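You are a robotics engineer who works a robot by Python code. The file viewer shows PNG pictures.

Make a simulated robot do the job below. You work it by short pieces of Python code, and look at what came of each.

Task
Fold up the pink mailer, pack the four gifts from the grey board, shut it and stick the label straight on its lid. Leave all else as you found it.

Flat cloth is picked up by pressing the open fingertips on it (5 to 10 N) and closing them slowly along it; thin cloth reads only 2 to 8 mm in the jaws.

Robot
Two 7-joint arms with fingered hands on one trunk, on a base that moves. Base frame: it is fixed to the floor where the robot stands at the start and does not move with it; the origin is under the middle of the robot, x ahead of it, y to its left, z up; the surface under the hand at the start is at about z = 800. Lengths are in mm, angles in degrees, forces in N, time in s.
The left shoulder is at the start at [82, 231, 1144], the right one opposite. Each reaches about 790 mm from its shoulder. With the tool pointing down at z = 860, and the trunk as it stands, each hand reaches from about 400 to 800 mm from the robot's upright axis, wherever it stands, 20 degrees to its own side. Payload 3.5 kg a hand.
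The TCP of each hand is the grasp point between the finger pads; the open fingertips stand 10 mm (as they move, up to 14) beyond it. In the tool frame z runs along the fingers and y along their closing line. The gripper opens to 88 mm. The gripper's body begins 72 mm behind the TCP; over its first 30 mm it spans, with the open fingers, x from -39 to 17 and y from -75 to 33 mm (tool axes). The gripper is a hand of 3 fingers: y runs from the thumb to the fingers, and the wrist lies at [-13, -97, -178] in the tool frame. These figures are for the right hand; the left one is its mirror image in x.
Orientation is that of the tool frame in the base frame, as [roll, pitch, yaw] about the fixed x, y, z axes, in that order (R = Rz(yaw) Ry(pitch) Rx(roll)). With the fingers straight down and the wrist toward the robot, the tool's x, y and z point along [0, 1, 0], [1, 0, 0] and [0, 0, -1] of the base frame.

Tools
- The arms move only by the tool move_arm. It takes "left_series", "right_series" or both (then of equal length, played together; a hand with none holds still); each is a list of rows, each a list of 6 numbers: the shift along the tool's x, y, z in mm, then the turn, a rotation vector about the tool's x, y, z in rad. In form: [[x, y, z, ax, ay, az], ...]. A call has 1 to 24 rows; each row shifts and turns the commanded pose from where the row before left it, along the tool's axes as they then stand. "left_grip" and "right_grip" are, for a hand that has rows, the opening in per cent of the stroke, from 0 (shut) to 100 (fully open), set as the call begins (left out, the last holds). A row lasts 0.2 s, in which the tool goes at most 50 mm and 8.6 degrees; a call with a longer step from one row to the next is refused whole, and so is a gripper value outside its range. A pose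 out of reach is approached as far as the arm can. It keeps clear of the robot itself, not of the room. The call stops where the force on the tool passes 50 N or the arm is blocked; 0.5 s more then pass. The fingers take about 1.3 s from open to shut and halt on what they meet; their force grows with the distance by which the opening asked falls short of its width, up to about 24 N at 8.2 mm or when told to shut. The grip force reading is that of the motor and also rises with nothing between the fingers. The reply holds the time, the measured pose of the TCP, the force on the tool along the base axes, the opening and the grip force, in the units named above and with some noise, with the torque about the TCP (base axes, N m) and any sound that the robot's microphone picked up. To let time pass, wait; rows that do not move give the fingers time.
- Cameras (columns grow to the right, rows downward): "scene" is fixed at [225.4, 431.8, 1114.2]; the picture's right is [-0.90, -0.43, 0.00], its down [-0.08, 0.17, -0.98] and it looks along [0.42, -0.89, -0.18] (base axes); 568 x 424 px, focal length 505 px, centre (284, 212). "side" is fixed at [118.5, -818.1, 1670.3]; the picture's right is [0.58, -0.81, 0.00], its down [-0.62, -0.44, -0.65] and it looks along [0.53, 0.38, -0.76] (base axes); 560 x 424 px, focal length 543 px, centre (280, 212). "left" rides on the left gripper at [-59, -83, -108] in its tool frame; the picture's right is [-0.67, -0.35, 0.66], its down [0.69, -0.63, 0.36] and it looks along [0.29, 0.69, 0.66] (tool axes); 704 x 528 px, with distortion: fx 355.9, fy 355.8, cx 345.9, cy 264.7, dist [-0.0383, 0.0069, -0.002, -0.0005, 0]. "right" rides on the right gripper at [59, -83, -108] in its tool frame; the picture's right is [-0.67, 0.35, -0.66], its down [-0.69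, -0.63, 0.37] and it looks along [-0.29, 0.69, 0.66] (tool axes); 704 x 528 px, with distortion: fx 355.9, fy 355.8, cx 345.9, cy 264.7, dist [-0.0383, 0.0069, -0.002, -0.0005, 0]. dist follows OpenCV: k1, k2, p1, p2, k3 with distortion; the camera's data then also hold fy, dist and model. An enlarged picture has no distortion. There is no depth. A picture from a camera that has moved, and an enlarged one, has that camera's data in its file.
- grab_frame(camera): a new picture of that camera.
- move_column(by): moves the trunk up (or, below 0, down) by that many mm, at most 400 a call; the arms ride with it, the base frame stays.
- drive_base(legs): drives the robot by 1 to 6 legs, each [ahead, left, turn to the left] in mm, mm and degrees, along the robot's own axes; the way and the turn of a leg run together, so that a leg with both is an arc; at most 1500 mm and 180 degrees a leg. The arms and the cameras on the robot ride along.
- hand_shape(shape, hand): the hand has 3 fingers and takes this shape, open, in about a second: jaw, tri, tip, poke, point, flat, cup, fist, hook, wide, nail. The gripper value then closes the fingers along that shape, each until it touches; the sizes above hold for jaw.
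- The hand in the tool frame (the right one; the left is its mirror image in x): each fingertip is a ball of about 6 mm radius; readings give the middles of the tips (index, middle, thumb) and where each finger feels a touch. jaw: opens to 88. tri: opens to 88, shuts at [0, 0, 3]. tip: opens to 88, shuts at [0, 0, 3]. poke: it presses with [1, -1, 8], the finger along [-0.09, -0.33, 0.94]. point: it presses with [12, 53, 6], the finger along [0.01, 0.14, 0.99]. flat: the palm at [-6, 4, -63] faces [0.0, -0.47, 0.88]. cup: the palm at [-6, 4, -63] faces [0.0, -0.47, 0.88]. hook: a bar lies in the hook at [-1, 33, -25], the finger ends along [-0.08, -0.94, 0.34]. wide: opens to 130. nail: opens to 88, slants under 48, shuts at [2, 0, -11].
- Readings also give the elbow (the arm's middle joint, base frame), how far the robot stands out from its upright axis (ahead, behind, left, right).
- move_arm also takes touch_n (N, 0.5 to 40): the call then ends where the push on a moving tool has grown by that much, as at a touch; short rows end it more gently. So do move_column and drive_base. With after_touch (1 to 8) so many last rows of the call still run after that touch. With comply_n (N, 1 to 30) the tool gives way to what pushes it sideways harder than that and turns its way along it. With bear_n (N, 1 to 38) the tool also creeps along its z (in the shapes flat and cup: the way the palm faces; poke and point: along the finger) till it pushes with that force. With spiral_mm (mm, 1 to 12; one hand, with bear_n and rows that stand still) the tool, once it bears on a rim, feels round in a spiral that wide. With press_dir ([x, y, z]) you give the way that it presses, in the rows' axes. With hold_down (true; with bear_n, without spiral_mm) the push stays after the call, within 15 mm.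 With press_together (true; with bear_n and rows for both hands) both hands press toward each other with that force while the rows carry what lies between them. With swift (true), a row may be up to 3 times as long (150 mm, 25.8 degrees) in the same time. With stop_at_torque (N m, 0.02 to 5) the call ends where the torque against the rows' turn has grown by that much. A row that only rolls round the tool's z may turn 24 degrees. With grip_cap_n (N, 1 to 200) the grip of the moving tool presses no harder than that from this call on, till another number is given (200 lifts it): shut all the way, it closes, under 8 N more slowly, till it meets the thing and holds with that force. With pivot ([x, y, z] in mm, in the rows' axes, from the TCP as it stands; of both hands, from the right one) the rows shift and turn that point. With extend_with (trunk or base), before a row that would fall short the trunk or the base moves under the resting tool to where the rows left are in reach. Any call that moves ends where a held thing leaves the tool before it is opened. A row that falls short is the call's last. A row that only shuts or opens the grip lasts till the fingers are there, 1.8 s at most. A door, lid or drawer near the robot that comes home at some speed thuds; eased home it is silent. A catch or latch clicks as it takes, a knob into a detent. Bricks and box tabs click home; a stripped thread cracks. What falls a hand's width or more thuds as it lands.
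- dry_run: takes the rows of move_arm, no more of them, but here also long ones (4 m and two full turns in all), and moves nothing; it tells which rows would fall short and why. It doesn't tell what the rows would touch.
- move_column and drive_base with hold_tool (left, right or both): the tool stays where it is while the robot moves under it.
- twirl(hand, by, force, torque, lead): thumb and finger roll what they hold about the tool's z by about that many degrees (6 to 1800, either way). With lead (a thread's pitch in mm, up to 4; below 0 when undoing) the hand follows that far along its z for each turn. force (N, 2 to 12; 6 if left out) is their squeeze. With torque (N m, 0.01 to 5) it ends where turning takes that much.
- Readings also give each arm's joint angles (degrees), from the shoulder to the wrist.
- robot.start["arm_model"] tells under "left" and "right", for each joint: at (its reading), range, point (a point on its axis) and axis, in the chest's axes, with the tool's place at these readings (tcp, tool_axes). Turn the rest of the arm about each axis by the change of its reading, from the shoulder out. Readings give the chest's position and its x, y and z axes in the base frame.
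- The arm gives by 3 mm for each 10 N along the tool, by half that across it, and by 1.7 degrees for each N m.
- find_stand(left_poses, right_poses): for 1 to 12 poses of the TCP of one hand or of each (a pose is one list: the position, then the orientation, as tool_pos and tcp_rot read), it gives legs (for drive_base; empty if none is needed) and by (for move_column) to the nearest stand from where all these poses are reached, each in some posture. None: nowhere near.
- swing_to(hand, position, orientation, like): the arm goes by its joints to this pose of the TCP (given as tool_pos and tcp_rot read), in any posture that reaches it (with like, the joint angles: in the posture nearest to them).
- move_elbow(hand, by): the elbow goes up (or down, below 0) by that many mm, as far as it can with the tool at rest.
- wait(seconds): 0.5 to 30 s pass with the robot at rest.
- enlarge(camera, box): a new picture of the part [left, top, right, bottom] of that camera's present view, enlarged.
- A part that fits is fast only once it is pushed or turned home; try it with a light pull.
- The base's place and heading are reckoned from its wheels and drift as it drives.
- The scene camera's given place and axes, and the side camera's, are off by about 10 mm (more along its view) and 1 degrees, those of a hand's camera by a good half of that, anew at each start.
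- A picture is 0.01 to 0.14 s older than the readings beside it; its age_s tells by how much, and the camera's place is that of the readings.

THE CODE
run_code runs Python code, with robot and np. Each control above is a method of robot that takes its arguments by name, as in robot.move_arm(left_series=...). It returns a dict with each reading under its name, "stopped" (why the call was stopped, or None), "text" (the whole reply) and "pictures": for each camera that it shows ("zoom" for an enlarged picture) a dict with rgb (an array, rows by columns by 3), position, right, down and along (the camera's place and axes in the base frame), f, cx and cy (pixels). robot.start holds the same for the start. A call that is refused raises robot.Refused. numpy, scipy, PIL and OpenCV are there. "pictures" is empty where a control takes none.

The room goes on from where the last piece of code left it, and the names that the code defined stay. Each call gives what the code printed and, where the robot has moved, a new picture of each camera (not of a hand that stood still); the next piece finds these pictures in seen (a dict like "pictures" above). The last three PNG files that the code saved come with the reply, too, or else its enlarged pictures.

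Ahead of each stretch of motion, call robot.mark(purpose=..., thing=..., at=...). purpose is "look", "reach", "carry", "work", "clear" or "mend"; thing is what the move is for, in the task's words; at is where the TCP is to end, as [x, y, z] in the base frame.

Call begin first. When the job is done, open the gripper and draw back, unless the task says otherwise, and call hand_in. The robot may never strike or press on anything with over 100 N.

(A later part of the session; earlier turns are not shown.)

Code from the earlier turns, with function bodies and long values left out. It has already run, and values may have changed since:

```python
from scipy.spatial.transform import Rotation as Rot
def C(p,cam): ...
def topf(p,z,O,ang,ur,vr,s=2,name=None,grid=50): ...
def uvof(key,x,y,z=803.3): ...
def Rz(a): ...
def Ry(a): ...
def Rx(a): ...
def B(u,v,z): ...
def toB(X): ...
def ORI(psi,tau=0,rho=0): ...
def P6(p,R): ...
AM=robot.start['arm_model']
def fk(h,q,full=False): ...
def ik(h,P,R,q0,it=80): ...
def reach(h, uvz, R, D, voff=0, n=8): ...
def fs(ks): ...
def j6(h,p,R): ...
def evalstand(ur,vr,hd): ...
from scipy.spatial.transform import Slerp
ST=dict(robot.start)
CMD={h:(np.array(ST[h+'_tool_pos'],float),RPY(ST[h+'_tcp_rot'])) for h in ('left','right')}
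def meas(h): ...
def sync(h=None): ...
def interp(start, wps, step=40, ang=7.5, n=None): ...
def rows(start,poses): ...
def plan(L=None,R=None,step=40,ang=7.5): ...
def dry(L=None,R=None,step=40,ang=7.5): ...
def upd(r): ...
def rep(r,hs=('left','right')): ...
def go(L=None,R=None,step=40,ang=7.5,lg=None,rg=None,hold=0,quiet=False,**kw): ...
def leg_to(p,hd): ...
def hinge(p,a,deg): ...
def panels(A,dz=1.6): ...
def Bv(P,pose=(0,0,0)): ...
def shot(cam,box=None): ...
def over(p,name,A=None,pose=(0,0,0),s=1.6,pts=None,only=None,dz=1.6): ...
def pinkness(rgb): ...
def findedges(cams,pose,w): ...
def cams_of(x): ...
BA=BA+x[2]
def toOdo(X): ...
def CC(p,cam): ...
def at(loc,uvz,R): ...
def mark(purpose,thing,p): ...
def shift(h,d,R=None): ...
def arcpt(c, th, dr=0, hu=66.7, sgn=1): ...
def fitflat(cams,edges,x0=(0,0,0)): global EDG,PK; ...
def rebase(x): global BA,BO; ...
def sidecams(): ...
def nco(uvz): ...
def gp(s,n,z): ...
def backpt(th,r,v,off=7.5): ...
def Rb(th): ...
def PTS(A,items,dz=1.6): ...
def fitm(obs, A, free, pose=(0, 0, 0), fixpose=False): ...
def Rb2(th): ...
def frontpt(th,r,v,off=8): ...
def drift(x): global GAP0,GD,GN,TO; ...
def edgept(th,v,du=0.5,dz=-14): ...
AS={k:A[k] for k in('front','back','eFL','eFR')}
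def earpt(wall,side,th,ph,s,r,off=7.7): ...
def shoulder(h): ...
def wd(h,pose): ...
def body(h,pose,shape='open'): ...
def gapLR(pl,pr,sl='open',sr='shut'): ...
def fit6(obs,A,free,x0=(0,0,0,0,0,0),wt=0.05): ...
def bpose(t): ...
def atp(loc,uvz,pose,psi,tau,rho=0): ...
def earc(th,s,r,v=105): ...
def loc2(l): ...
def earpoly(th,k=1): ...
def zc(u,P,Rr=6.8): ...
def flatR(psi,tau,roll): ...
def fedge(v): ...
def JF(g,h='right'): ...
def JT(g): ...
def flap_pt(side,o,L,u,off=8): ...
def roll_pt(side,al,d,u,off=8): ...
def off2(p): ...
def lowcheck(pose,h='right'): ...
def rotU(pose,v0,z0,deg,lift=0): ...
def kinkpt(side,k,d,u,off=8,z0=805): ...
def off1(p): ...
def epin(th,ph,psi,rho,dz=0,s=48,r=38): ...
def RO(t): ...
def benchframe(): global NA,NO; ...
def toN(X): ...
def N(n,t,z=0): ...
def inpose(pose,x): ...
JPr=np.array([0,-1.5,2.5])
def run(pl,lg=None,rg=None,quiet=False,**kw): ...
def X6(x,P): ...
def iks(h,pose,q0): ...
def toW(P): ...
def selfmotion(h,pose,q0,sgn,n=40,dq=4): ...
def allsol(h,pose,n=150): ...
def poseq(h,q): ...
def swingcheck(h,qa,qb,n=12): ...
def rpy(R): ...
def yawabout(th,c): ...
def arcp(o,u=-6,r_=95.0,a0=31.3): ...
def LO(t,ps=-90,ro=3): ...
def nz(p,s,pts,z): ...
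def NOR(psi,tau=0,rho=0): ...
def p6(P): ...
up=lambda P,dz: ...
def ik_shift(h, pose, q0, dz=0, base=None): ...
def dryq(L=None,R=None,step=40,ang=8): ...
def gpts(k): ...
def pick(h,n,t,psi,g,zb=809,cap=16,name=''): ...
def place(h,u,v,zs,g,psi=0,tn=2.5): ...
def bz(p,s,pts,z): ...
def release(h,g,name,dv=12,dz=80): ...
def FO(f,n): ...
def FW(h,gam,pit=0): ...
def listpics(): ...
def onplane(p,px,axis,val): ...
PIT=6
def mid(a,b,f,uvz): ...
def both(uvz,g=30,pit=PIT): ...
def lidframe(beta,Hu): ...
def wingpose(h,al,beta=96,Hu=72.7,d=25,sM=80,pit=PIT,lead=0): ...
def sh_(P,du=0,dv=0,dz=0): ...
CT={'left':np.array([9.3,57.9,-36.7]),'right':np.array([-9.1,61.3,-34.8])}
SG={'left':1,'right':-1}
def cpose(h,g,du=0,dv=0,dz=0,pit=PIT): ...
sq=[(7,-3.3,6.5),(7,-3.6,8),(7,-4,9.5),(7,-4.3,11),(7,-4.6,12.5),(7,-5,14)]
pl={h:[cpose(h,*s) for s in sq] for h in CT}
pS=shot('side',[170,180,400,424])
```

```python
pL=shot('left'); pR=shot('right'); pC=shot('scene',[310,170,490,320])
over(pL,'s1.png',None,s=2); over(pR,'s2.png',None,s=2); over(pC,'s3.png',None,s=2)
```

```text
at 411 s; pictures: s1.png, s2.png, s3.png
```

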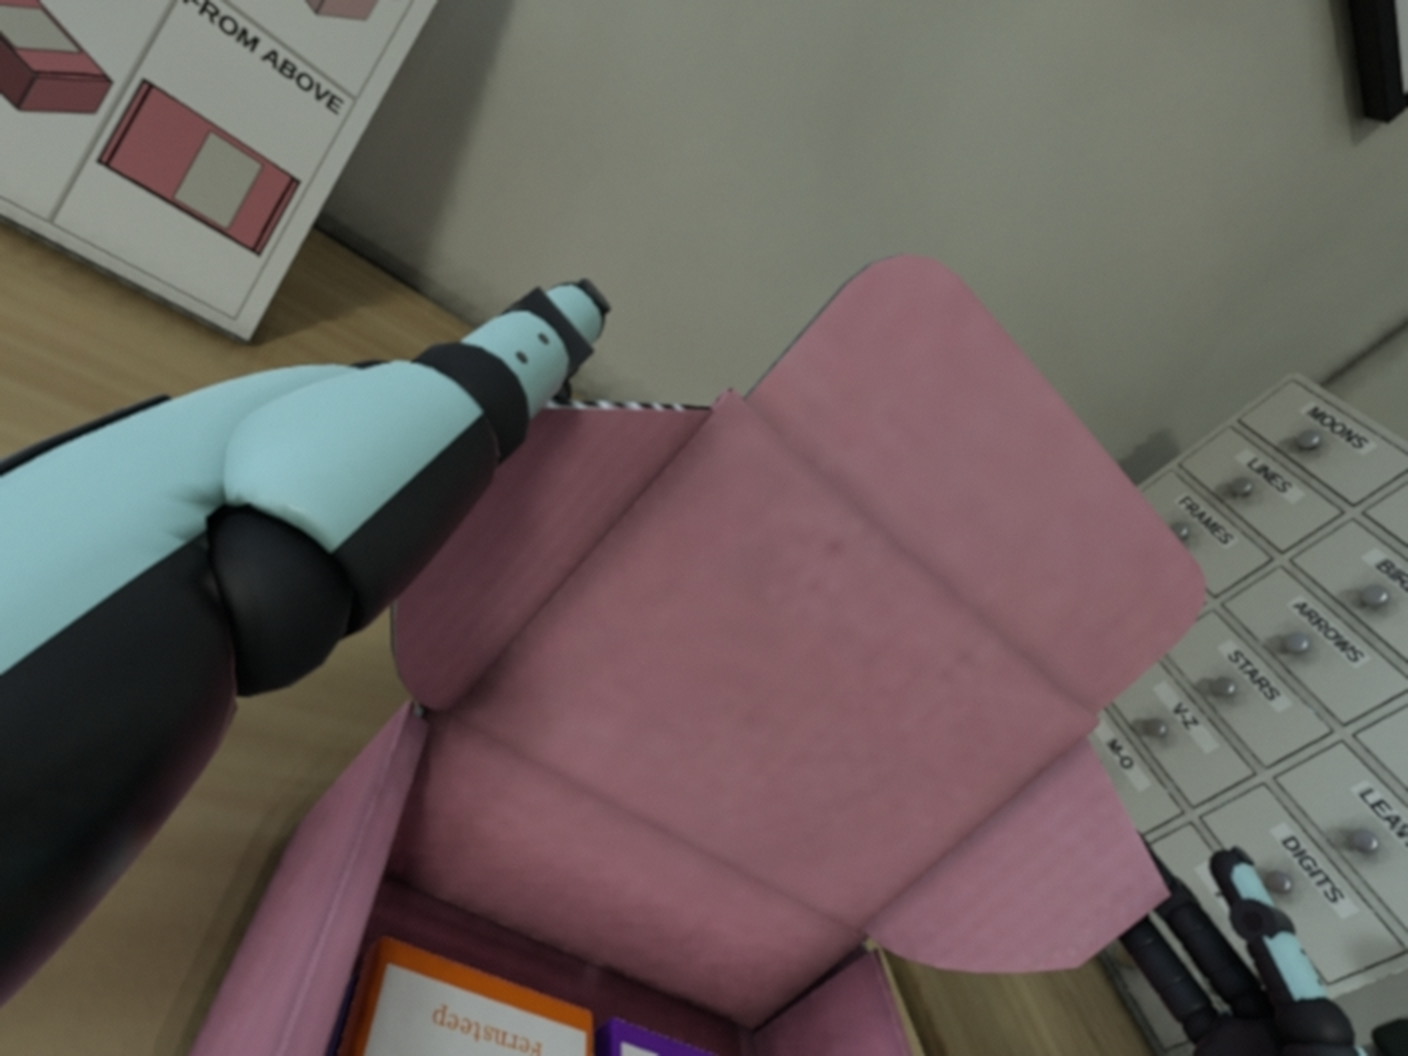

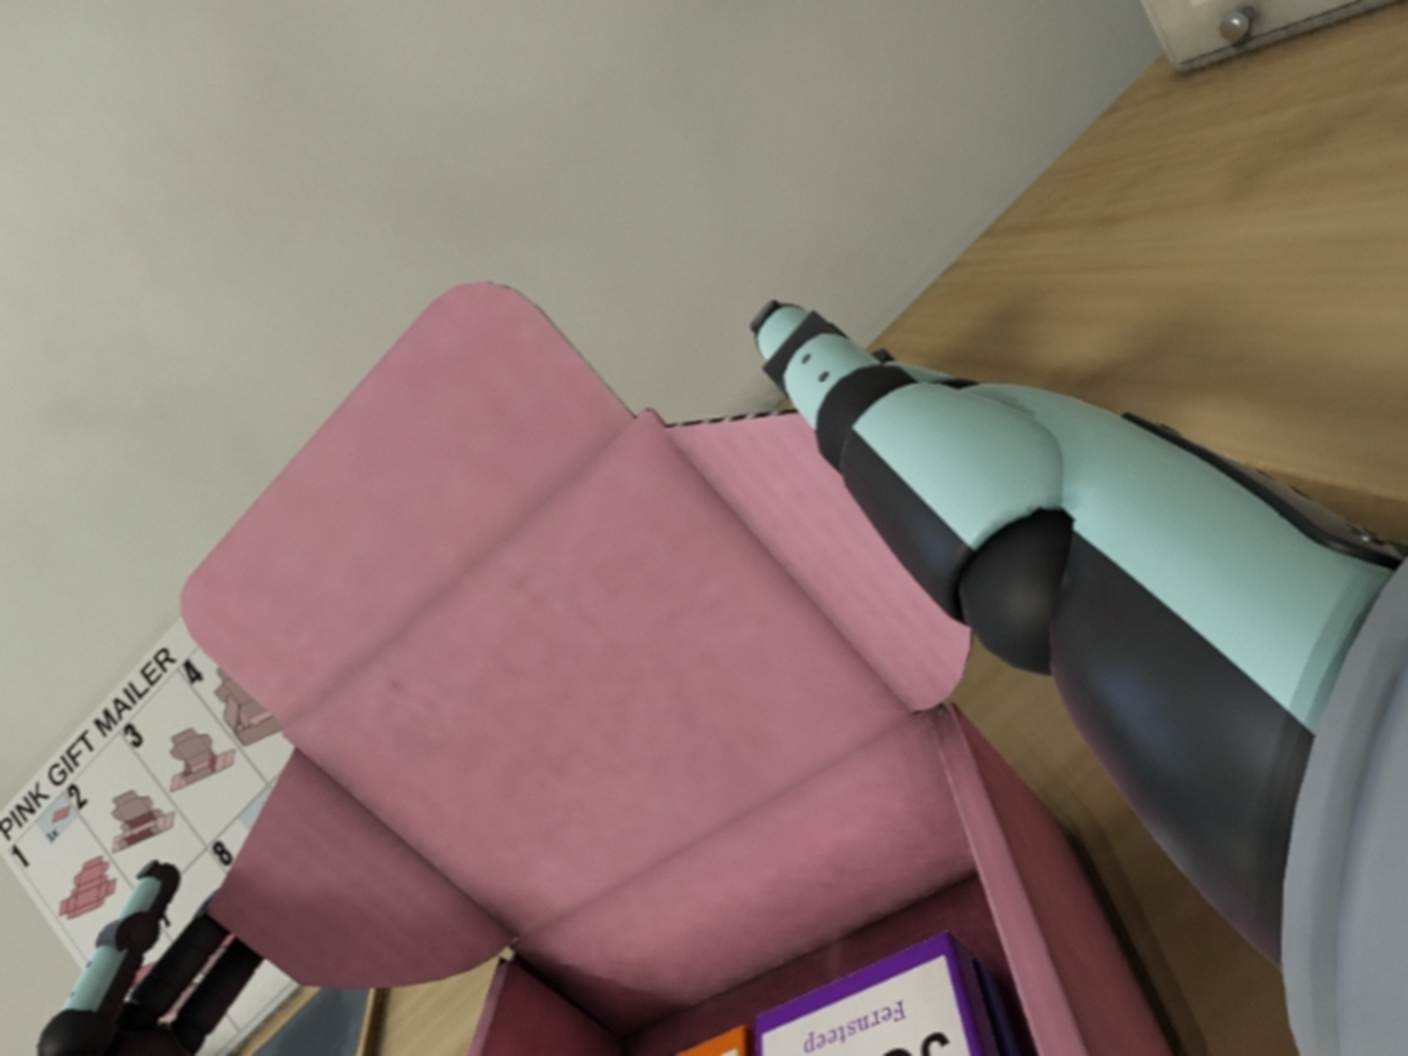

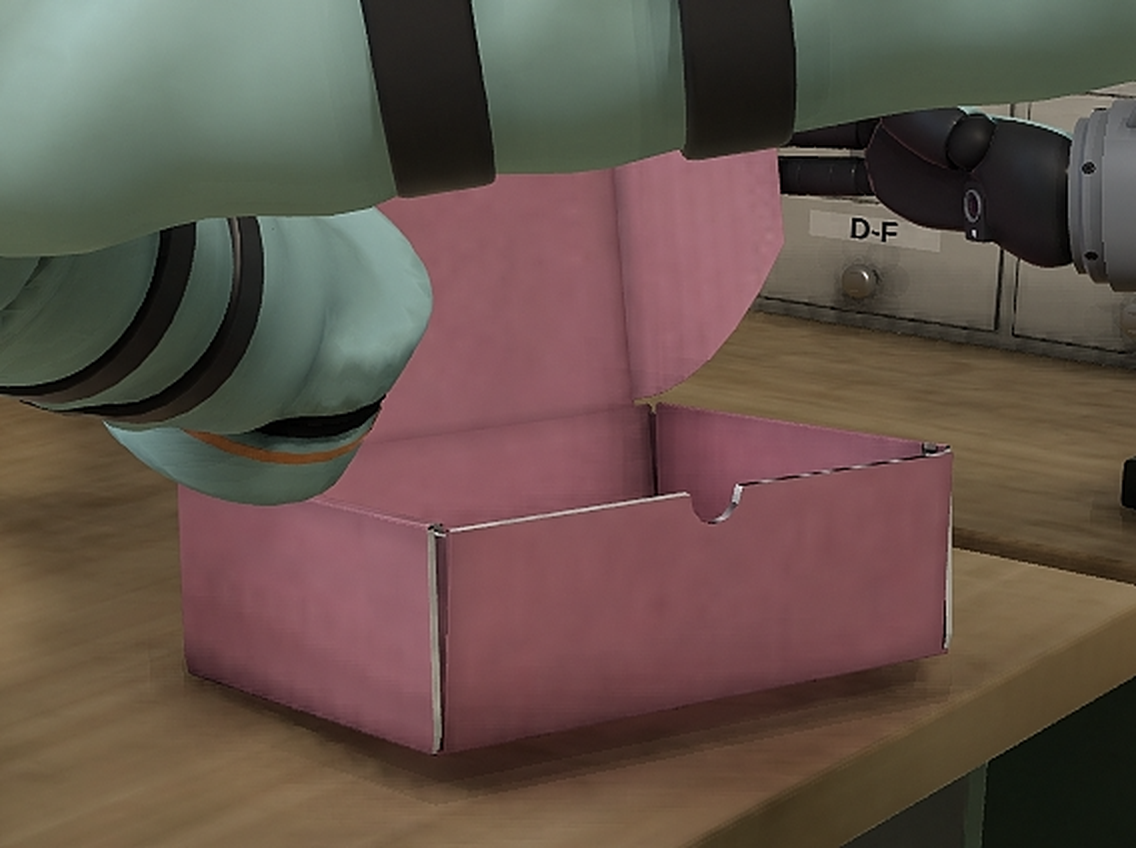

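```python
obs=[(pL,2,[(('lid',265,98),(731,391)),(('wR',236.7,-157),(1167,893)),(('wR',192.6,-157),(1080,966)),(('lid',265,-98),(1099,720)),(('lid',137,98),(441,709)),(('lid',137,-98),(864,932))]),
     (pR,2,[(('lid',265,-98),(649,409)),(('wL',236.7,157),(207,911)),(('wL',192.6,157),(300,985)),(('lid',265,98),(282,732)),(('lid',137,-98),(912,711)),(('lid',137,98),(518,938))]),
     (pS,2.2,[(('wL',236.7,157),(497,156)),(('wL',192.6,157),(483,218)),(('oL',-68,177.3,-1),(275,400)),(('oL',68,177.3,-1),(556,341))]),
     (pC,2,[(('oL',-68,108,-1),(434,753)),(('oL',68,108,-1),(188,670)),(('oL',-68,177.3,-1),(428,527)),(('oR',-68,-108,-1),(948,652)),(('oR',-68,-177.3,-1),(950,448))])]
x,A2=fit6(obs,AS,['back','lid','wL','wR'],x0=(-40,0,0,0,3,3),wt=0.02)
def boxpts(x,A_,items):
    P=PTS(A_,items)-[0,0,800]; M=Rz(x[2])@Ry(x[4])@Rx(x[3]); return P@M.T+[x[0],x[1],800+x[5]]
print(boxpts(x,A2,[('floor',-68,0,-1),('floor',68,0,-1),('lid',135.5,0,0),('lid',235,0,0),('wL',236.7,157,0),('wR',236.7,-157,0)]).round(1))
for h,c in (('left',[-9.0,47.3,-36.6]),('right',[9.9,53.2,-40.7])): print(h,toB(meas(h)[0]+meas(h)[1]@np.array(c)).round(1))
```

```text
pose [-42.81, -0.58, 1.42, 0.35, 5.95, 7.2] {'back': 84.1, 'lid': 0.4, 'wL': 44.8, 'wR': 40.4} res [1.8, 2.7, 0.2, 2.2, 2.8, 1.4, 3.0, 1.3, 1.2, 1.1, 2.6, 1.4, 1.1, 1.0, 2.2, 3.3, 0.6, 2.8, 0.3, 0.3, 1.8]
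[[-110.4   -2.3  814.3]
 [  24.8    1.1  800.3]
 [  37.8    1.   869.3]
 [  57.6    0.9  966.8]
 [  13.8  139.6  977.6]
 [  23.8 -142.9  975.2]]
left [ 15.7 142.1 971.6]
right [  23.5 -145.2  974.7]
at 411 s; pictures: none, as the robot has not moved
```

```python
rebase([-43.2,-0.6,1.4]); AS.update({'back':84.1,'lid':0.4})
CT={'left':np.array([-9.0,47.3,-36.6]),'right':np.array([9.9,53.2,-40.7])}
CP={h:toB(CMD[h][0]+CMD[h][1]@CT[h]) for h in CT}; CM={h:toB(meas(h)[0]+meas(h)[1]@CT[h]) for h in CT}; print(CP,CM)
def wtip(h,al,beta=95.5,Hu=73.8,s=97.5):
    H,es,en=lidframe(beta,Hu); a=np.radians(al); ev=np.array([0,SG[h],0.])
    return H+es*s+ev*98+59*(ev*np.cos(a)+en*np.sin(a))+1.6*(ev*np.sin(a)-en*np.cos(a))
def simq(pl,show=True):
    out={}
    for h in pl:
        q=np.array(ST[h+'_joint angles']); prev=CMD[h]; o=[]
        for P in pl[h]:
            for Q in interp(prev,[P],15,3): q,e=iks(h,Q,q)
            prev=P; o.append((q.copy(),e,toN(toW(fk(h,q,True)[2][3]))))
        out[h]=o
        if show:
            for k in sorted(set(list(range(0,len(o),max(1,len(o)//5)))+[len(o)-1])): print(h,k,o[k][0].round(0),round(o[k][1],1),'elbowN',o[k][2].round(0))
    return out
Cx=np.array(ST['chest axes']); Cp=np.array(ST['chest position'])
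sq=[(44,0.75,7),(46,0.5,7),(49,0.25,6),(53,0.05,5),(58,0,4),(64,0,2),(70,0,0),(76,0,-2),(82,0,-4),(87,0,-6),(92,0,-8)]
pl={}
for h in CT:
    off=CP[h]-wtip(h,43); err=CP[h]-CM[h]; print(h,'off',off.round(1))
    pl[h]=[at(CT[h],wtip(h,a)+off*k+err*(1-k)*0.5,FW(h,g,PIT)) for a,k,g in sq]
simq(pl); run({h:list(v) for h,v in pl.items()},dry=True); print(gapLR(pl['left'][-1],pl['right'][-1],'flat','flat'))
```

```text
{'left': array([ 63.7, 139. , 971.7]), 'right': array([  60.7, -146.6,  972. ])} {'left': array([ 62.3, 141.2, 971.6]), 'right': array([  63.1, -146.2,  974.7])}
left off [19.5 -3.2  0.6]
right off [16.4 -4.3  0.9]
left 0 [ 62.  69. -74. 113. 130.  35.  23.] 0.1 elbowN [ 437.  151. 1070.]
left 2 [ 61.  70. -75. 117. 131.  40.  19.] 0.0 elbowN [ 436.  153. 1071.]
left 4 [ 62.  69. -76. 120. 133.  46.  14.] 0.0 elbowN [ 438.  149. 1070.]
left 6 [ 64.  66. -77. 122. 135.  56.   5.] 0.0 elbowN [ 446.  135. 1064.]
left 8 [ 65.  62. -78. 123. 135.  65.  -2.] 0.0 elbowN [ 455.  118. 1055.]
left 10 [ 66.  58. -78. 122. 135.  74.  -8.] 0.0 elbowN [ 462.   98. 1046.]
right 0 [ 28.  25. -22. 113.  27. -38. 118.] 0.0 elbowN [ 141. -616.  864.]
right 2 [ 26.  22. -22. 115.  24. -40. 119.] 0.0 elbowN [ 134. -602.  854.]
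right 4 [ 24.  18. -22. 117.  19. -44. 119.] 0.0 elbowN [ 130. -580.  844.]
right 6 [ 23.  11. -22. 118.  12. -47. 120.] 0.0 elbowN [ 131. -543.  834.]
right 8 [ 22.   4. -23. 117.   4. -50. 121.] 0.0 elbowN [ 133. -508.  829.]
right 10 [ 22.  -2. -23. 115.  -5. -51. 122.] 0.0 elbowN [ 135. -475.  828.]
11 every row is in reach
left fingertips at the last pose, as now bent (base frame): [[538.0, -489.0, 968.0], [547.0, -489.0, 950.0], [509.0, -467.0, 997.0]]
right fingertips at the last pose, as now bent (base frame): [[419.0, -642.0, 969.0], [424.0, -649.0, 950.0], [392.0, -619.0, 997.0]]
(84, (np.int64(5), np.int64(5)))
at 411 s; pictures: scene, side
```

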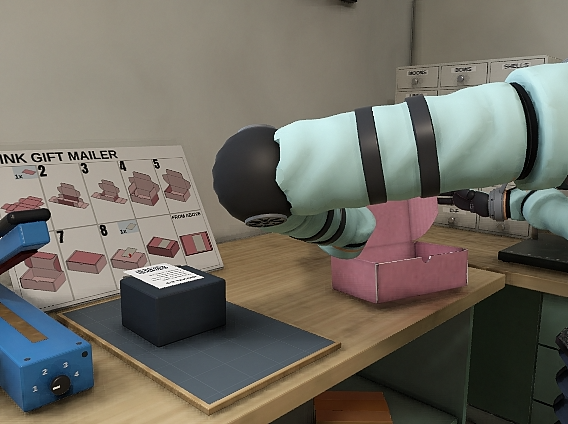

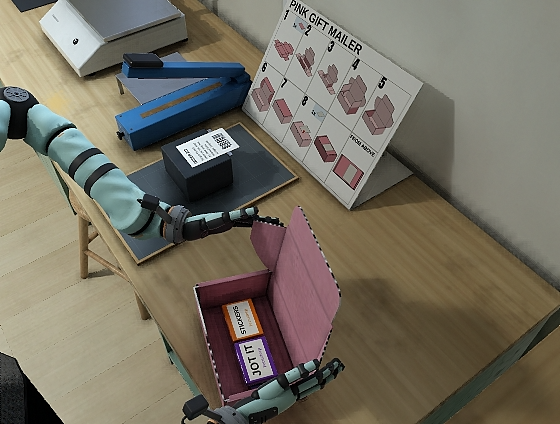

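```python
mark('work','lid wings of the pink mailer',pl['left'][-1][0])
r=run({h:v+[v[-1]]*2 for h,v in pl.items()}); print('elbowN',toN(ST['right_elbow']).round(0))
pS=shot('side',[170,180,400,424]); over(pS,'s3.png',{**AS,'wL':92,'wR':92},s=2.2,only=['lid','w','o'])
```

```text
t 413.9 stopped: None
left B [  6.3  39.8 966.4] cmdErr [-1.3  0.8  0.5] 0.3 F [-0.6  3.9 -0.6] w 0.1 ff 0.2 q [65, 58, -78, 124, 135, 75, -8]
   tips [[60.2, 106.1, 970.4], [66.0, 106.2, 950.4], [24.1, 100.0, 998.9]] elbow [-249.  394. 1045.]
right B [  3.8 -31.4 965.9] cmdErr [0.5 2.1 2.1] 0.6 F [ 0.6 -2.4 -0.3] w 0.0 ff 0.1 q [26, 5, -28, 116, -7, -56, 134]
   tips [[57.3, -94.5, 971.0], [65.5, -96.5, 951.1], [22.1, -91.7, 997.5]] elbow [-371. -284.  833.]
  >> left_touch: [[-10.6, 79.1, -18.1], [8.7, 86.8, -13.0], -]
  >> right_touch: [[10.4, 78.0, -15.1], -, -]
  >> left joints allow a turn about the tool's z of: [360.0, -30.0]
  >> right joints allow a turn about the tool's z of: [30.0, -40.0]
  >> stops so far: 1, the hardest at 56 N
elbowN [ 146. -515.  833.]
at 414 s; pictures: scene, right, left, side, s3.png
```

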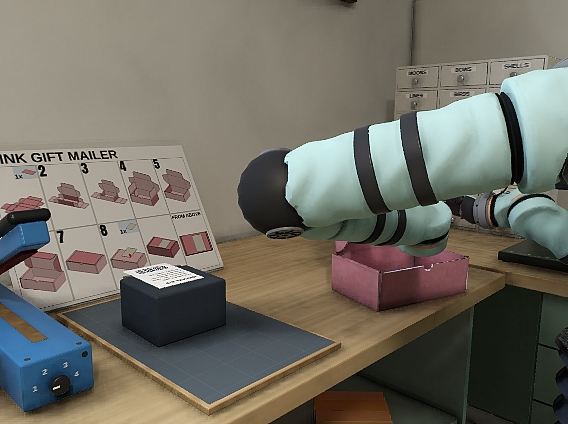

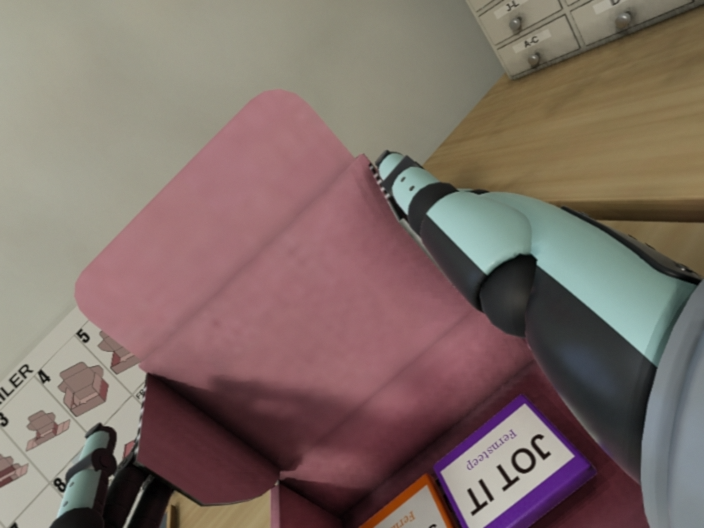

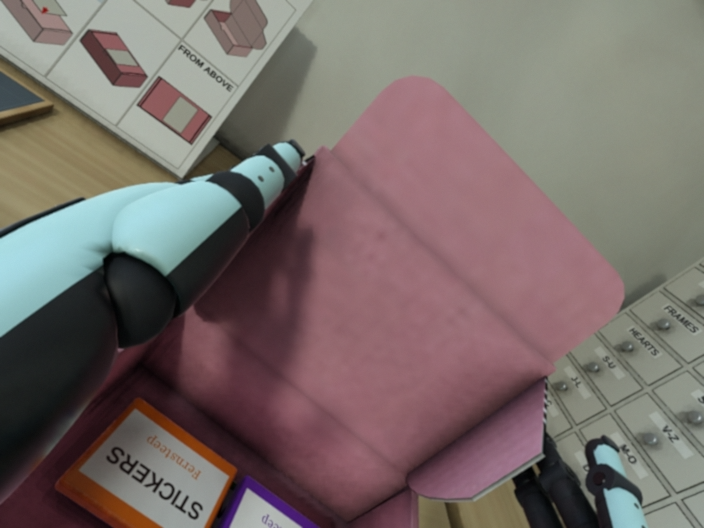

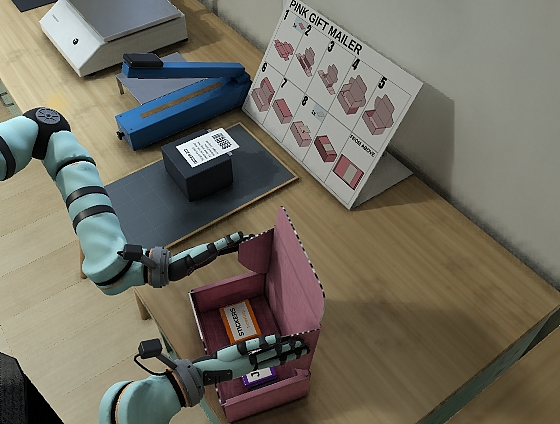

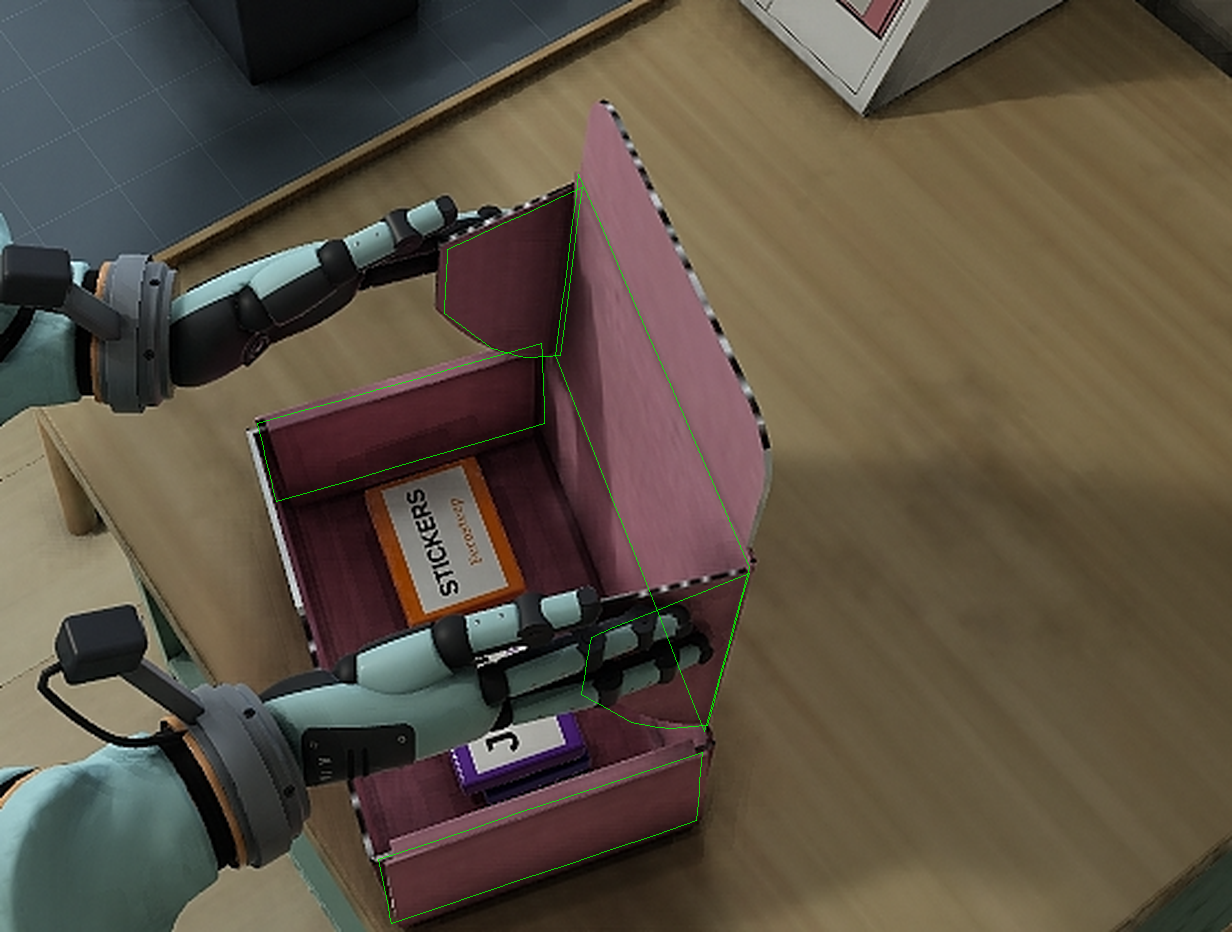

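```python
def slerp(Ra,Rb,f): return Slerp([0,1],Rot.from_matrix([Ra,Rb]))(f).as_matrix()
REL={}
for h in CT:
    o=np.array([1,0,0.])
    REL[h]=[at(CT[h],wtip(h,a)+o*du+[0,SG[h]*dv,dz],FW(h,g,PIT)) for a,du,dv,dz,g in [(84,1,0,0,-7),(72,2,0,0,-4),(60,3,0,0,-1),(48,3,1,0,2),(42,3,8,2,5)]]
TUK=(B(72,-35,1112),ORI(8,12))
RW=[at(CT['right'],(42,-178,1000),slerp(FW('right',8,PIT),TUK[1],0.12)),(B(25,-150,1055),slerp(FW('right',8,PIT),TUK[1],0.45)),(B(50,-95,1105),slerp(FW('right',8,PIT),TUK[1],0.8)),TUK]
LST=(B(38,200,965),ORI(-68,58))
LW=[at(CT['left'],(40,190,975),slerp(FW('left',8,PIT),LST[1],0.12)),LST]
plR=REL['right']+interp(REL['right'][-1],RW,40,8.3); n2=len(plR)-5
plL=REL['left']+interp(REL['left'][-1],LW,40,8.3,n=n2)
print(len(plR),len(plL),np.degrees(Rot.from_matrix(REL['left'][-1][1].T@LST[1]).magnitude()))
pl={'left':plL,'right':plR}; o=simq(pl); run({h:list(v) for h,v in pl.items()},dry=True)
def surf(A_,names,n=7):
    out=[]
    for k,P in panels(A_,0).items():
        if k in names:
            c=P.mean(0); Pc=np.vstack([P,P[:1]])
            for a,b in zip(Pc[:-1],Pc[1:]):
                m=max(2,int(np.linalg.norm(b-a)/5))
                for q_ in np.linspace(a,b,m):
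                    for f in np.linspace(0,1,14): out.append(q_+(c-q_)*f)
    return np.array(out)
def clear(h,P,shape,S):
    a_,ra=body(h,P,shape); b_=toB(a_); D=np.linalg.norm(b_[:,None]-S[None],axis=2).min(1)-ra; return D.min().round(0),int(D.argmin())
S_=surf({**AS,'wL':50,'wR':50},['lid','tuck','wL','wR','oL','oR','front'])
print([clear('right',P,'flat',S_) for P in plR[5:]]); print([clear('left',P,'flat',S_) for P in plL[5:]])
print(clear('right',TUK,'open',S_),clear('left',LST,'open',S_))
```

```text
18 18 99.22830010210119
left 0 [ 65.  60. -78. 123. 135.  71.  -6.] 0.0 elbowN [ 458.  109. 1050.]
left 3 [ 62.  69. -76. 118. 133.  47.  13.] 0.2 elbowN [ 438.  149. 1070.]
left 6 [ 48.  75. -63. 110.  94.  27.  46.] 0.1 elbowN [ 400.  191. 1063.]
left 9 [ 52.  75. -67. 101.  58.  35.  58.] 0.1 elbowN [ 407.  185. 1069.]
left 12 [ 57.  74. -71.  91.  35.  47.  56.] 0.3 elbowN [ 419.  175. 1077.]
left 15 [ 61.  73. -72.  81.  16.  59.  49.] 0.3 elbowN [ 430.  163. 1082.]
left 17 [ 64.  72. -73.  75.   4.  67.  41.] 0.2 elbowN [ 437.  155. 1086.]
right 0 [ 25.   8. -27. 116.  -4. -53. 134.] 0.0 elbowN [ 145. -525.  835.]
right 3 [ 28.  24. -25. 116.  13. -43. 131.] 0.1 elbowN [ 140. -606.  859.]
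right 6 [ 33.  46. -28. 120.  32. -41. 127.] 0.0 elbowN [ 134. -702.  931.]
right 9 [ 54.  62. -35. 120.  56. -54. 118.] 0.0 elbowN [ 174. -749. 1044.]
right 12 [ 77.  60. -46. 112.  74. -74. 107.] 0.0 elbowN [ 236. -729. 1116.]
right 15 [ 95.  48. -56.  98.  83. -92.  99.] 0.3 elbowN [ 301. -667. 1169.]
right 17 [103.  37. -61.  86.  84. -98.  92.] 0.0 elbowN [ 334. -610. 1189.]
18 every row is in reach
left fingertips at the last pose, as now bent (base frame): [[564.0, -415.0, 1045.0], [580.0, -428.0, 1049.0], [550.0, -377.0, 1025.0]]
right fingertips at the last pose, as now bent (base frame): [[538.0, -629.0, 1149.0], [537.0, -650.0, 1148.0], [518.0, -592.0, 1163.0]]
[(np.float64(6.0), 7), (np.float64(22.0), 7), (np.float64(39.0), 7), (np.float64(60.0), 7), (np.float64(66.0), 6), (np.float64(75.0), 6), (np.float64(65.0), 6), (np.float64(61.0), 6), (np.float64(64.0), 6), (np.float64(71.0), 6), (np.float64(72.0), 6), (np.float64(76.0), 7), (np.float64(79.0), 7)]
[(np.float64(22.0), 7), (np.float64(38.0), 7), (np.float64(41.0), 7), (np.float64(44.0), 7), (np.float64(47.0), 7), (np.float64(51.0), 7), (np.float64(54.0), 7), (np.float64(57.0), 7), (np.float64(59.0), 7), (np.float64(61.0), 6), (np.float64(61.0), 6), (np.float64(61.0), 6), (np.float64(60.0), 6)]
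(np.float64(56.0), 6) (np.float64(42.0), 6)
at 414 s; pictures: scene, side
```

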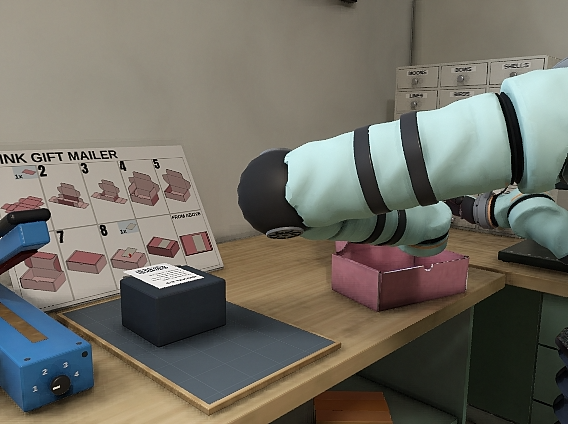

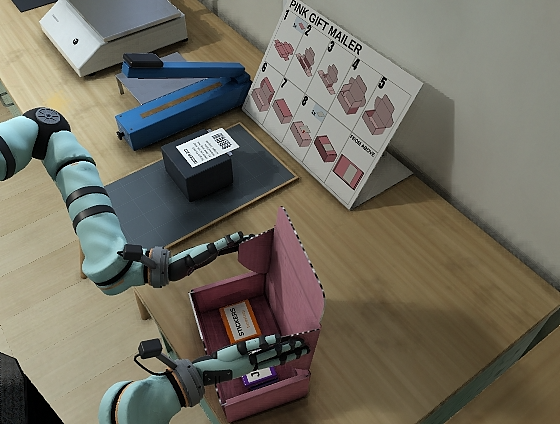

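```python
def tuckpt(phi,r=48,v=-35,beta=95.5,Hu=73.8):
    H,es,en=lidframe(beta,Hu); a=np.radians(phi); return H+es*129.5+r*(es*np.cos(a)+en*np.sin(a))+[0,v,0]
ARC=[at(JPr,tuckpt(p_),ORI(0,t_)) for p_,t_ in [(0,5),(10,22),(30,38),(60,55),(90,68),(115,80)]]
RST=(B(38,-200,965),ORI(68,58))
nxt=ARC+[(B(-20,-35,1010),ORI(0,70)),(B(-40,-120,1010),ORI(30,60)),RST,(B(40,-100,958),ORI(68,58)),(B(-10,-100,890),ORI(68,58))]
q=o['right'][-1][0].copy(); prev=TUK
for P in nxt:
    for Q in interp(prev,[P],15,3): q,e=iks('right',Q,q)
    prev=P; print(toB(P[0]).round(0),q.round(0),round(e,1),toN(toW(fk('right',q,True)[2][3])).round(0),wd('right',P).round(0))
q=o['left'][-1][0].copy(); prev=LST
for P in [(B(40,100,958),ORI(-68,58)),(B(-10,100,890),ORI(-68,58)),(B(40,170,940),ORI(-75,30)),(B(115,20,900),ORI(-88,5)),(B(115,20,850),ORI(-88,5))]:
    for Q in interp(prev,[P],15,3): q,e=iks('left',Q,q)
    prev=P; print(toB(P[0]).round(0),q.round(0),round(e,1),toN(toW(fk('left',q,True)[2][3])).round(0),wd('left',P).round(0))
```

```text
[  92.  -35. 1050.] [101.  31. -64.  76.  84. -99.  96.] 0.0 [ 348. -587. 1167.] 519.0
[  83.  -35. 1050.] [ 98.  35. -68.  93.  66. -99. 110.] 0.0 [ 338. -611. 1155.] 466.0
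[  66.  -35. 1046.] [  94.   36.  -73.  104.   48. -106.  124.] 0.0 [ 333. -621. 1133.] 423.0
[  46.  -35. 1030.] [  88.   34.  -80.  109.   28. -116.  136.] 0.0 [ 331. -621. 1095.] 399.0
[  37.  -35. 1006.] [  83.   31.  -88.  106.   11. -122.  144.] 0.0 [ 329. -612. 1061.] 409.0
[ 39. -35. 985.] [  80.   27.  -93.   96.   -1. -125.  153.] 0.0 [ 327. -597. 1034.] 442.0
[ -20.  -35. 1010.] [  77.   30.  -85.  116.   10. -133.  143.] 0.0 [ 318. -612. 1029.] 370.0
[ -40. -120. 1010.] [  97.   67. -112.  135.  -17.  -83.  152.] 0.1 [ 226. -732. 1176.] 288.0
[  38. -200.  965.] [ 104.   65. -132.   88.  -90.  -74.  170.] 212.4 [ 234. -723. 1197.] 483.0
[  40. -100.  958.] [  98.   57. -117.   90.  -90.  -58.  170.] 163.1 [ 267. -703. 1165.] 474.0
[ -10. -100.  890.] [  87.   56. -114.   94.  -90.  -60.  170.] 124.4 [ 257. -714. 1115.] 455.0
[ 40. 100. 958.] [ 65.  64. -71.  84.  12.  48.  41.] 0.0 [ 453.  126. 1067.] 481.0
[-10. 100. 890.] [ 54.  64. -69.  89.  13.  48.  30.] 0.2 [ 429.  145. 1030.] 468.0
[ 40. 170. 940.] [ 87.  70. -95.  76. -14.  57.  64.] 0.0 [ 464.  117. 1149.] 502.0
[115.  20. 900.] [  97.   17. -112.   11.  -36.   88.   67.] 1.0 [ 477. -148. 1101.] 593.0
[115.  20. 850.] [  92.   16. -107.   11.  -37.   82.   66.] 6.3 [ 473. -146. 1075.] 602.0
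at 414 s; pictures: none, as the robot has not moved
```

```python
def follow(h,q,prev,seq,st=20,an=4):
    rg=np.array(AM[h]['range']); worst=999; emax=0; ez=9999; out=[]
    for P in seq:
        for Q in interp(prev,[P],st,an):
            q,e=iks(h,Q,q); emax=max(emax,e); worst=min(worst,np.minimum(q-rg[:,0],rg[:,1]-q).min())
            if emax>5: return q,emax,worst,ez,out
        el=toN(toW(fk(h,q,True)[2][3])); ez=min(ez,el[2]); prev=P; out.append((q.round(0),el.round(0)))
    return q,emax,worst,ez,out
qT,*_=follow('right',o['right'][-1][0].copy(),TUK,ARC+[(B(-20,-35,1010),ORI(0,70))]); PT_=(B(-20,-35,1010),ORI(0,70))
for psi,tau,rho in [(0,20,60),(10,15,55),(20,20,50),(30,25,45),(20,30,55),(40,30,35),(10,0,55),(30,10,50),(45,20,45),(0,35,65),(50,40,30)]:
    Rr=ORI(psi,tau,rho); z_=(Rz(-BA)@Rr)[:,2]
    q,e,w_,ez,out=follow('right',qT.copy(),PT_,[(B(-30,-120,1010),slerp(PT_[1],Rr,0.5)),(B(38,-170,965),Rr),(B(40,-100,958),Rr),(B(-10,-100,890),Rr)])
    print((psi,tau,rho),'z',z_.round(2),'err',round(e,1),'margin',round(w_),'elbowz',round(ez),out[-1] if out else None)
```

```text
(0, 20, 60) z [ 0.2  0.9 -0.5] err 0.3 margin 2 elbowz 1017 (array([ 54.,  59., -68., 109., -36., -21., 170.]), array([ 177., -739., 1017.]))
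(10, 15, 55) z [ 0.   0.8 -0.6] err 0.3 margin 8 elbowz 1050 (array([ 62.,  62., -73., 105., -28.,  -7., 160.]), array([ 193., -742., 1050.]))
(20, 20, 50) z [-0.1  0.8 -0.6] err 0.2 margin 9 elbowz 1034 (array([ 58.,  60., -66., 101., -42.,   7., 156.]), array([ 191., -738., 1034.]))
(30, 25, 45) z [-0.1  0.8 -0.6] err 0.2 margin 3 elbowz 998 (array([ 51.,  54., -53.,  96., -57.,  23., 149.]), array([ 185., -726.,  998.]))
(20, 30, 55) z [-0.   0.9 -0.5] err 0.3 margin 2 elbowz 934 (array([ 38.,  45., -37.,  96., -62.,  25., 146.]), array([ 154., -698.,  934.]))
(40, 30, 35) z [-0.1  0.7 -0.7] err 0.3 margin 2 elbowz 991 (array([ 50.,  52., -49.,  95., -63.,  29., 139.]), array([ 187., -721.,  991.]))
(10, 0, 55) z [-0.1  0.8 -0.6] err 0.3 margin 8 elbowz 1110 (array([ 79.,  63., -90., 104.,  32.,  -3., 119.]), array([ 224., -736., 1110.]))
(30, 10, 50) z [-0.3  0.7 -0.6] err 0.1 margin 9 elbowz 1105 (array([ 80.,  60., -90.,  92.,  -6.,  23., 127.]), array([ 239., -726., 1105.]))
(45, 20, 45) z [-0.3  0.7 -0.7] err 0.3 margin 10 elbowz 1033 (array([ 64.,  53., -64.,  82., -43.,  46., 127.]), array([ 229., -715., 1033.]))
(0, 35, 65) z [ 0.2  0.9 -0.3] err 0.3 margin 2 elbowz 876 (array([ 25.,  34., -27., 101., -73.,  12., 152.]), array([ 111., -650.,  876.]))
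(50, 40, 30) z [-0.   0.8 -0.7] err 0.3 margin 2 elbowz 942 (array([ 43.,  43., -35.,  88., -66.,  46., 116.]), array([ 180., -691.,  942.]))
at 414 s; pictures: none, as the robot has not moved
```

```python
RPL=ORI(-10,0,-58); RPR=ORI(10,0,58)
LST=(B(30,185,975),RPL)
LW=[at(CT['left'],(42,185,975),slerp(FW('left',8,PIT),RPL,0.2)),LST]
plL=REL['left']+interp(REL['left'][-1],LW,40,8.3,n=n2)
pl={'left':plL,'right':plR}; o=simq({'left':plL}); r=run({h:list(v) for h,v in pl.items()},dry=True)
print([clear('left',P,'flat',S_)[0] for P in plL[5:]],clear('left',LST,'open',S_))
q,e,w_,ez,out=follow('left',o['left'][-1][0].copy(),LST,[(B(40,100,958),RPL),(B(-10,100,890),RPL),(B(20,110,880),ORI(-10,0,-25))]); print(e,w_,out)
```

```text
left 0 [ 65.  60. -78. 123. 135.  71.  -6.] 0.0 elbowN [ 458.  109. 1050.]
left 3 [ 62.  69. -76. 118. 133.  47.  13.] 0.2 elbowN [ 438.  149. 1070.]
left 6 [ 56.  77. -69. 115. 122.  25.  33.] 0.2 elbowN [ 413.  183. 1084.]
left 9 [ 38.  72. -39. 108. 104.  -6.  54.] 0.3 elbowN [ 383.  197. 1035.]
left 12 [ 36.  66. -28. 101. 120. -29.  41.] 0.1 elbowN [ 385.  185. 1014.]
left 15 [ 41.  65. -27.  94. 128. -45.  35.] 0.0 elbowN [ 402.  173. 1022.]
left 17 [ 46.  65. -28.  88. 132. -55.  33.] 0.0 elbowN [ 415.  163. 1031.]
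18 every row is in reach
left fingertips at the last pose, as now bent (base frame): [[630.0, -453.0, 994.0], [639.0, -454.0, 975.0], [608.0, -425.0, 1024.0]]
right fingertips at the last pose, as now bent (base frame): [[538.0, -629.0, 1149.0], [537.0, -650.0, 1148.0], [518.0, -592.0, 1163.0]]
[np.float64(10.0), np.float64(20.0), np.float64(31.0), np.float64(35.0), np.float64(38.0), np.float64(42.0), np.float64(45.0), np.float64(49.0), np.float64(53.0), np.float64(57.0), np.float64(60.0), np.float64(64.0), np.float64(67.0)] (np.float64(47.0), 6)
0.11786942350117306 35.12085011925382 [(array([ 53.,  58., -37.,  91., 117., -45.,  42.]), array([ 438.,  125., 1020.])), (array([ 40.,  58., -37.,  99., 110., -37.,  37.]), array([402., 151., 988.])), (array([ 59.,  60., -52., 102.,  79., -55.,  67.]), array([ 449.,  121., 1043.]))]
at 414 s; pictures: scene, side
```

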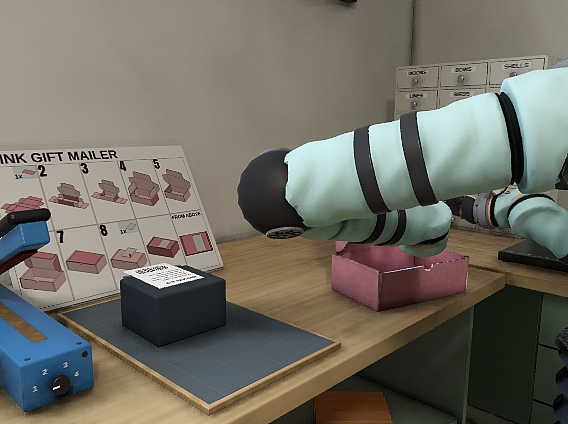

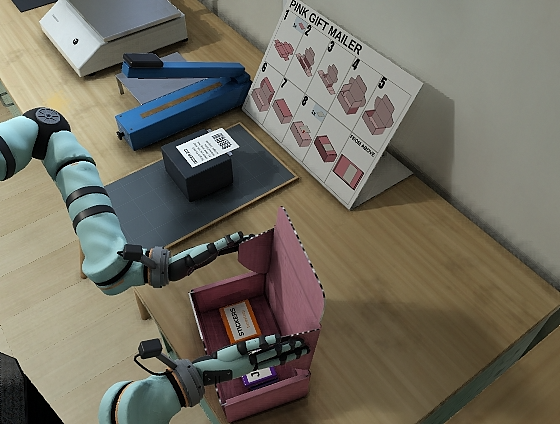

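```python
mark('reach','tuck flap of the pink mailer',TUK[0])
r=run(pl,quiet=True)
if not r['stopped']:
    r=robot.hand_shape(shape='jaw',hand='right'); upd(r); r=robot.hand_shape(shape='jaw',hand='left'); upd(r)
rep(r)
A={**AS,'wL':48,'wR':53}
pS=shot('side',[170,180,400,424]); over(pS,'s3.png',A,s=2.2,only=['lid','w','o','tuck'])
pL=shot('left'); over(pL,'s1.png',A,s=2,only=['lid','w','o','tuck']); pR=shot('right'); over(pR,'s2.png',A,s=2,only=['lid','w','o','tuck'])
```

```text
t 419.9 stopped: None
left B [ 27.8 184.8 973.3] cmdErr [-2.2 -0.2 -1.7] 0.3 F [-0.1  0.5 -1.1] w 83.1 ff 0.0 q [45, 66, -27, 90, 132, -55, 33]
   tips [[75.4, 170.5, 977.1], [80.5, 177.8, 963.4], [-14.6, 183.9, 978.9]] elbow [-313.  442. 1031.]
right B [  72.7  -32.7 1116.5] cmdErr [0.7 2.3 4.5] 0.2 F [-0.1  0.3 -0.4] w 82.2 ff 0.0 q [105, 37, -61, 86, 85, -99, 93]
   tips [[118.7, -20.8, 1122.5], [123.0, -34.0, 1123.4], [23.8, -38.9, 1105.3]] elbow [-164. -322. 1196.]
  >> stops so far: 1, the hardest at 56 N
at 420 s; pictures: scene, right, left, side, s3.png, s1.png, s2.png
```

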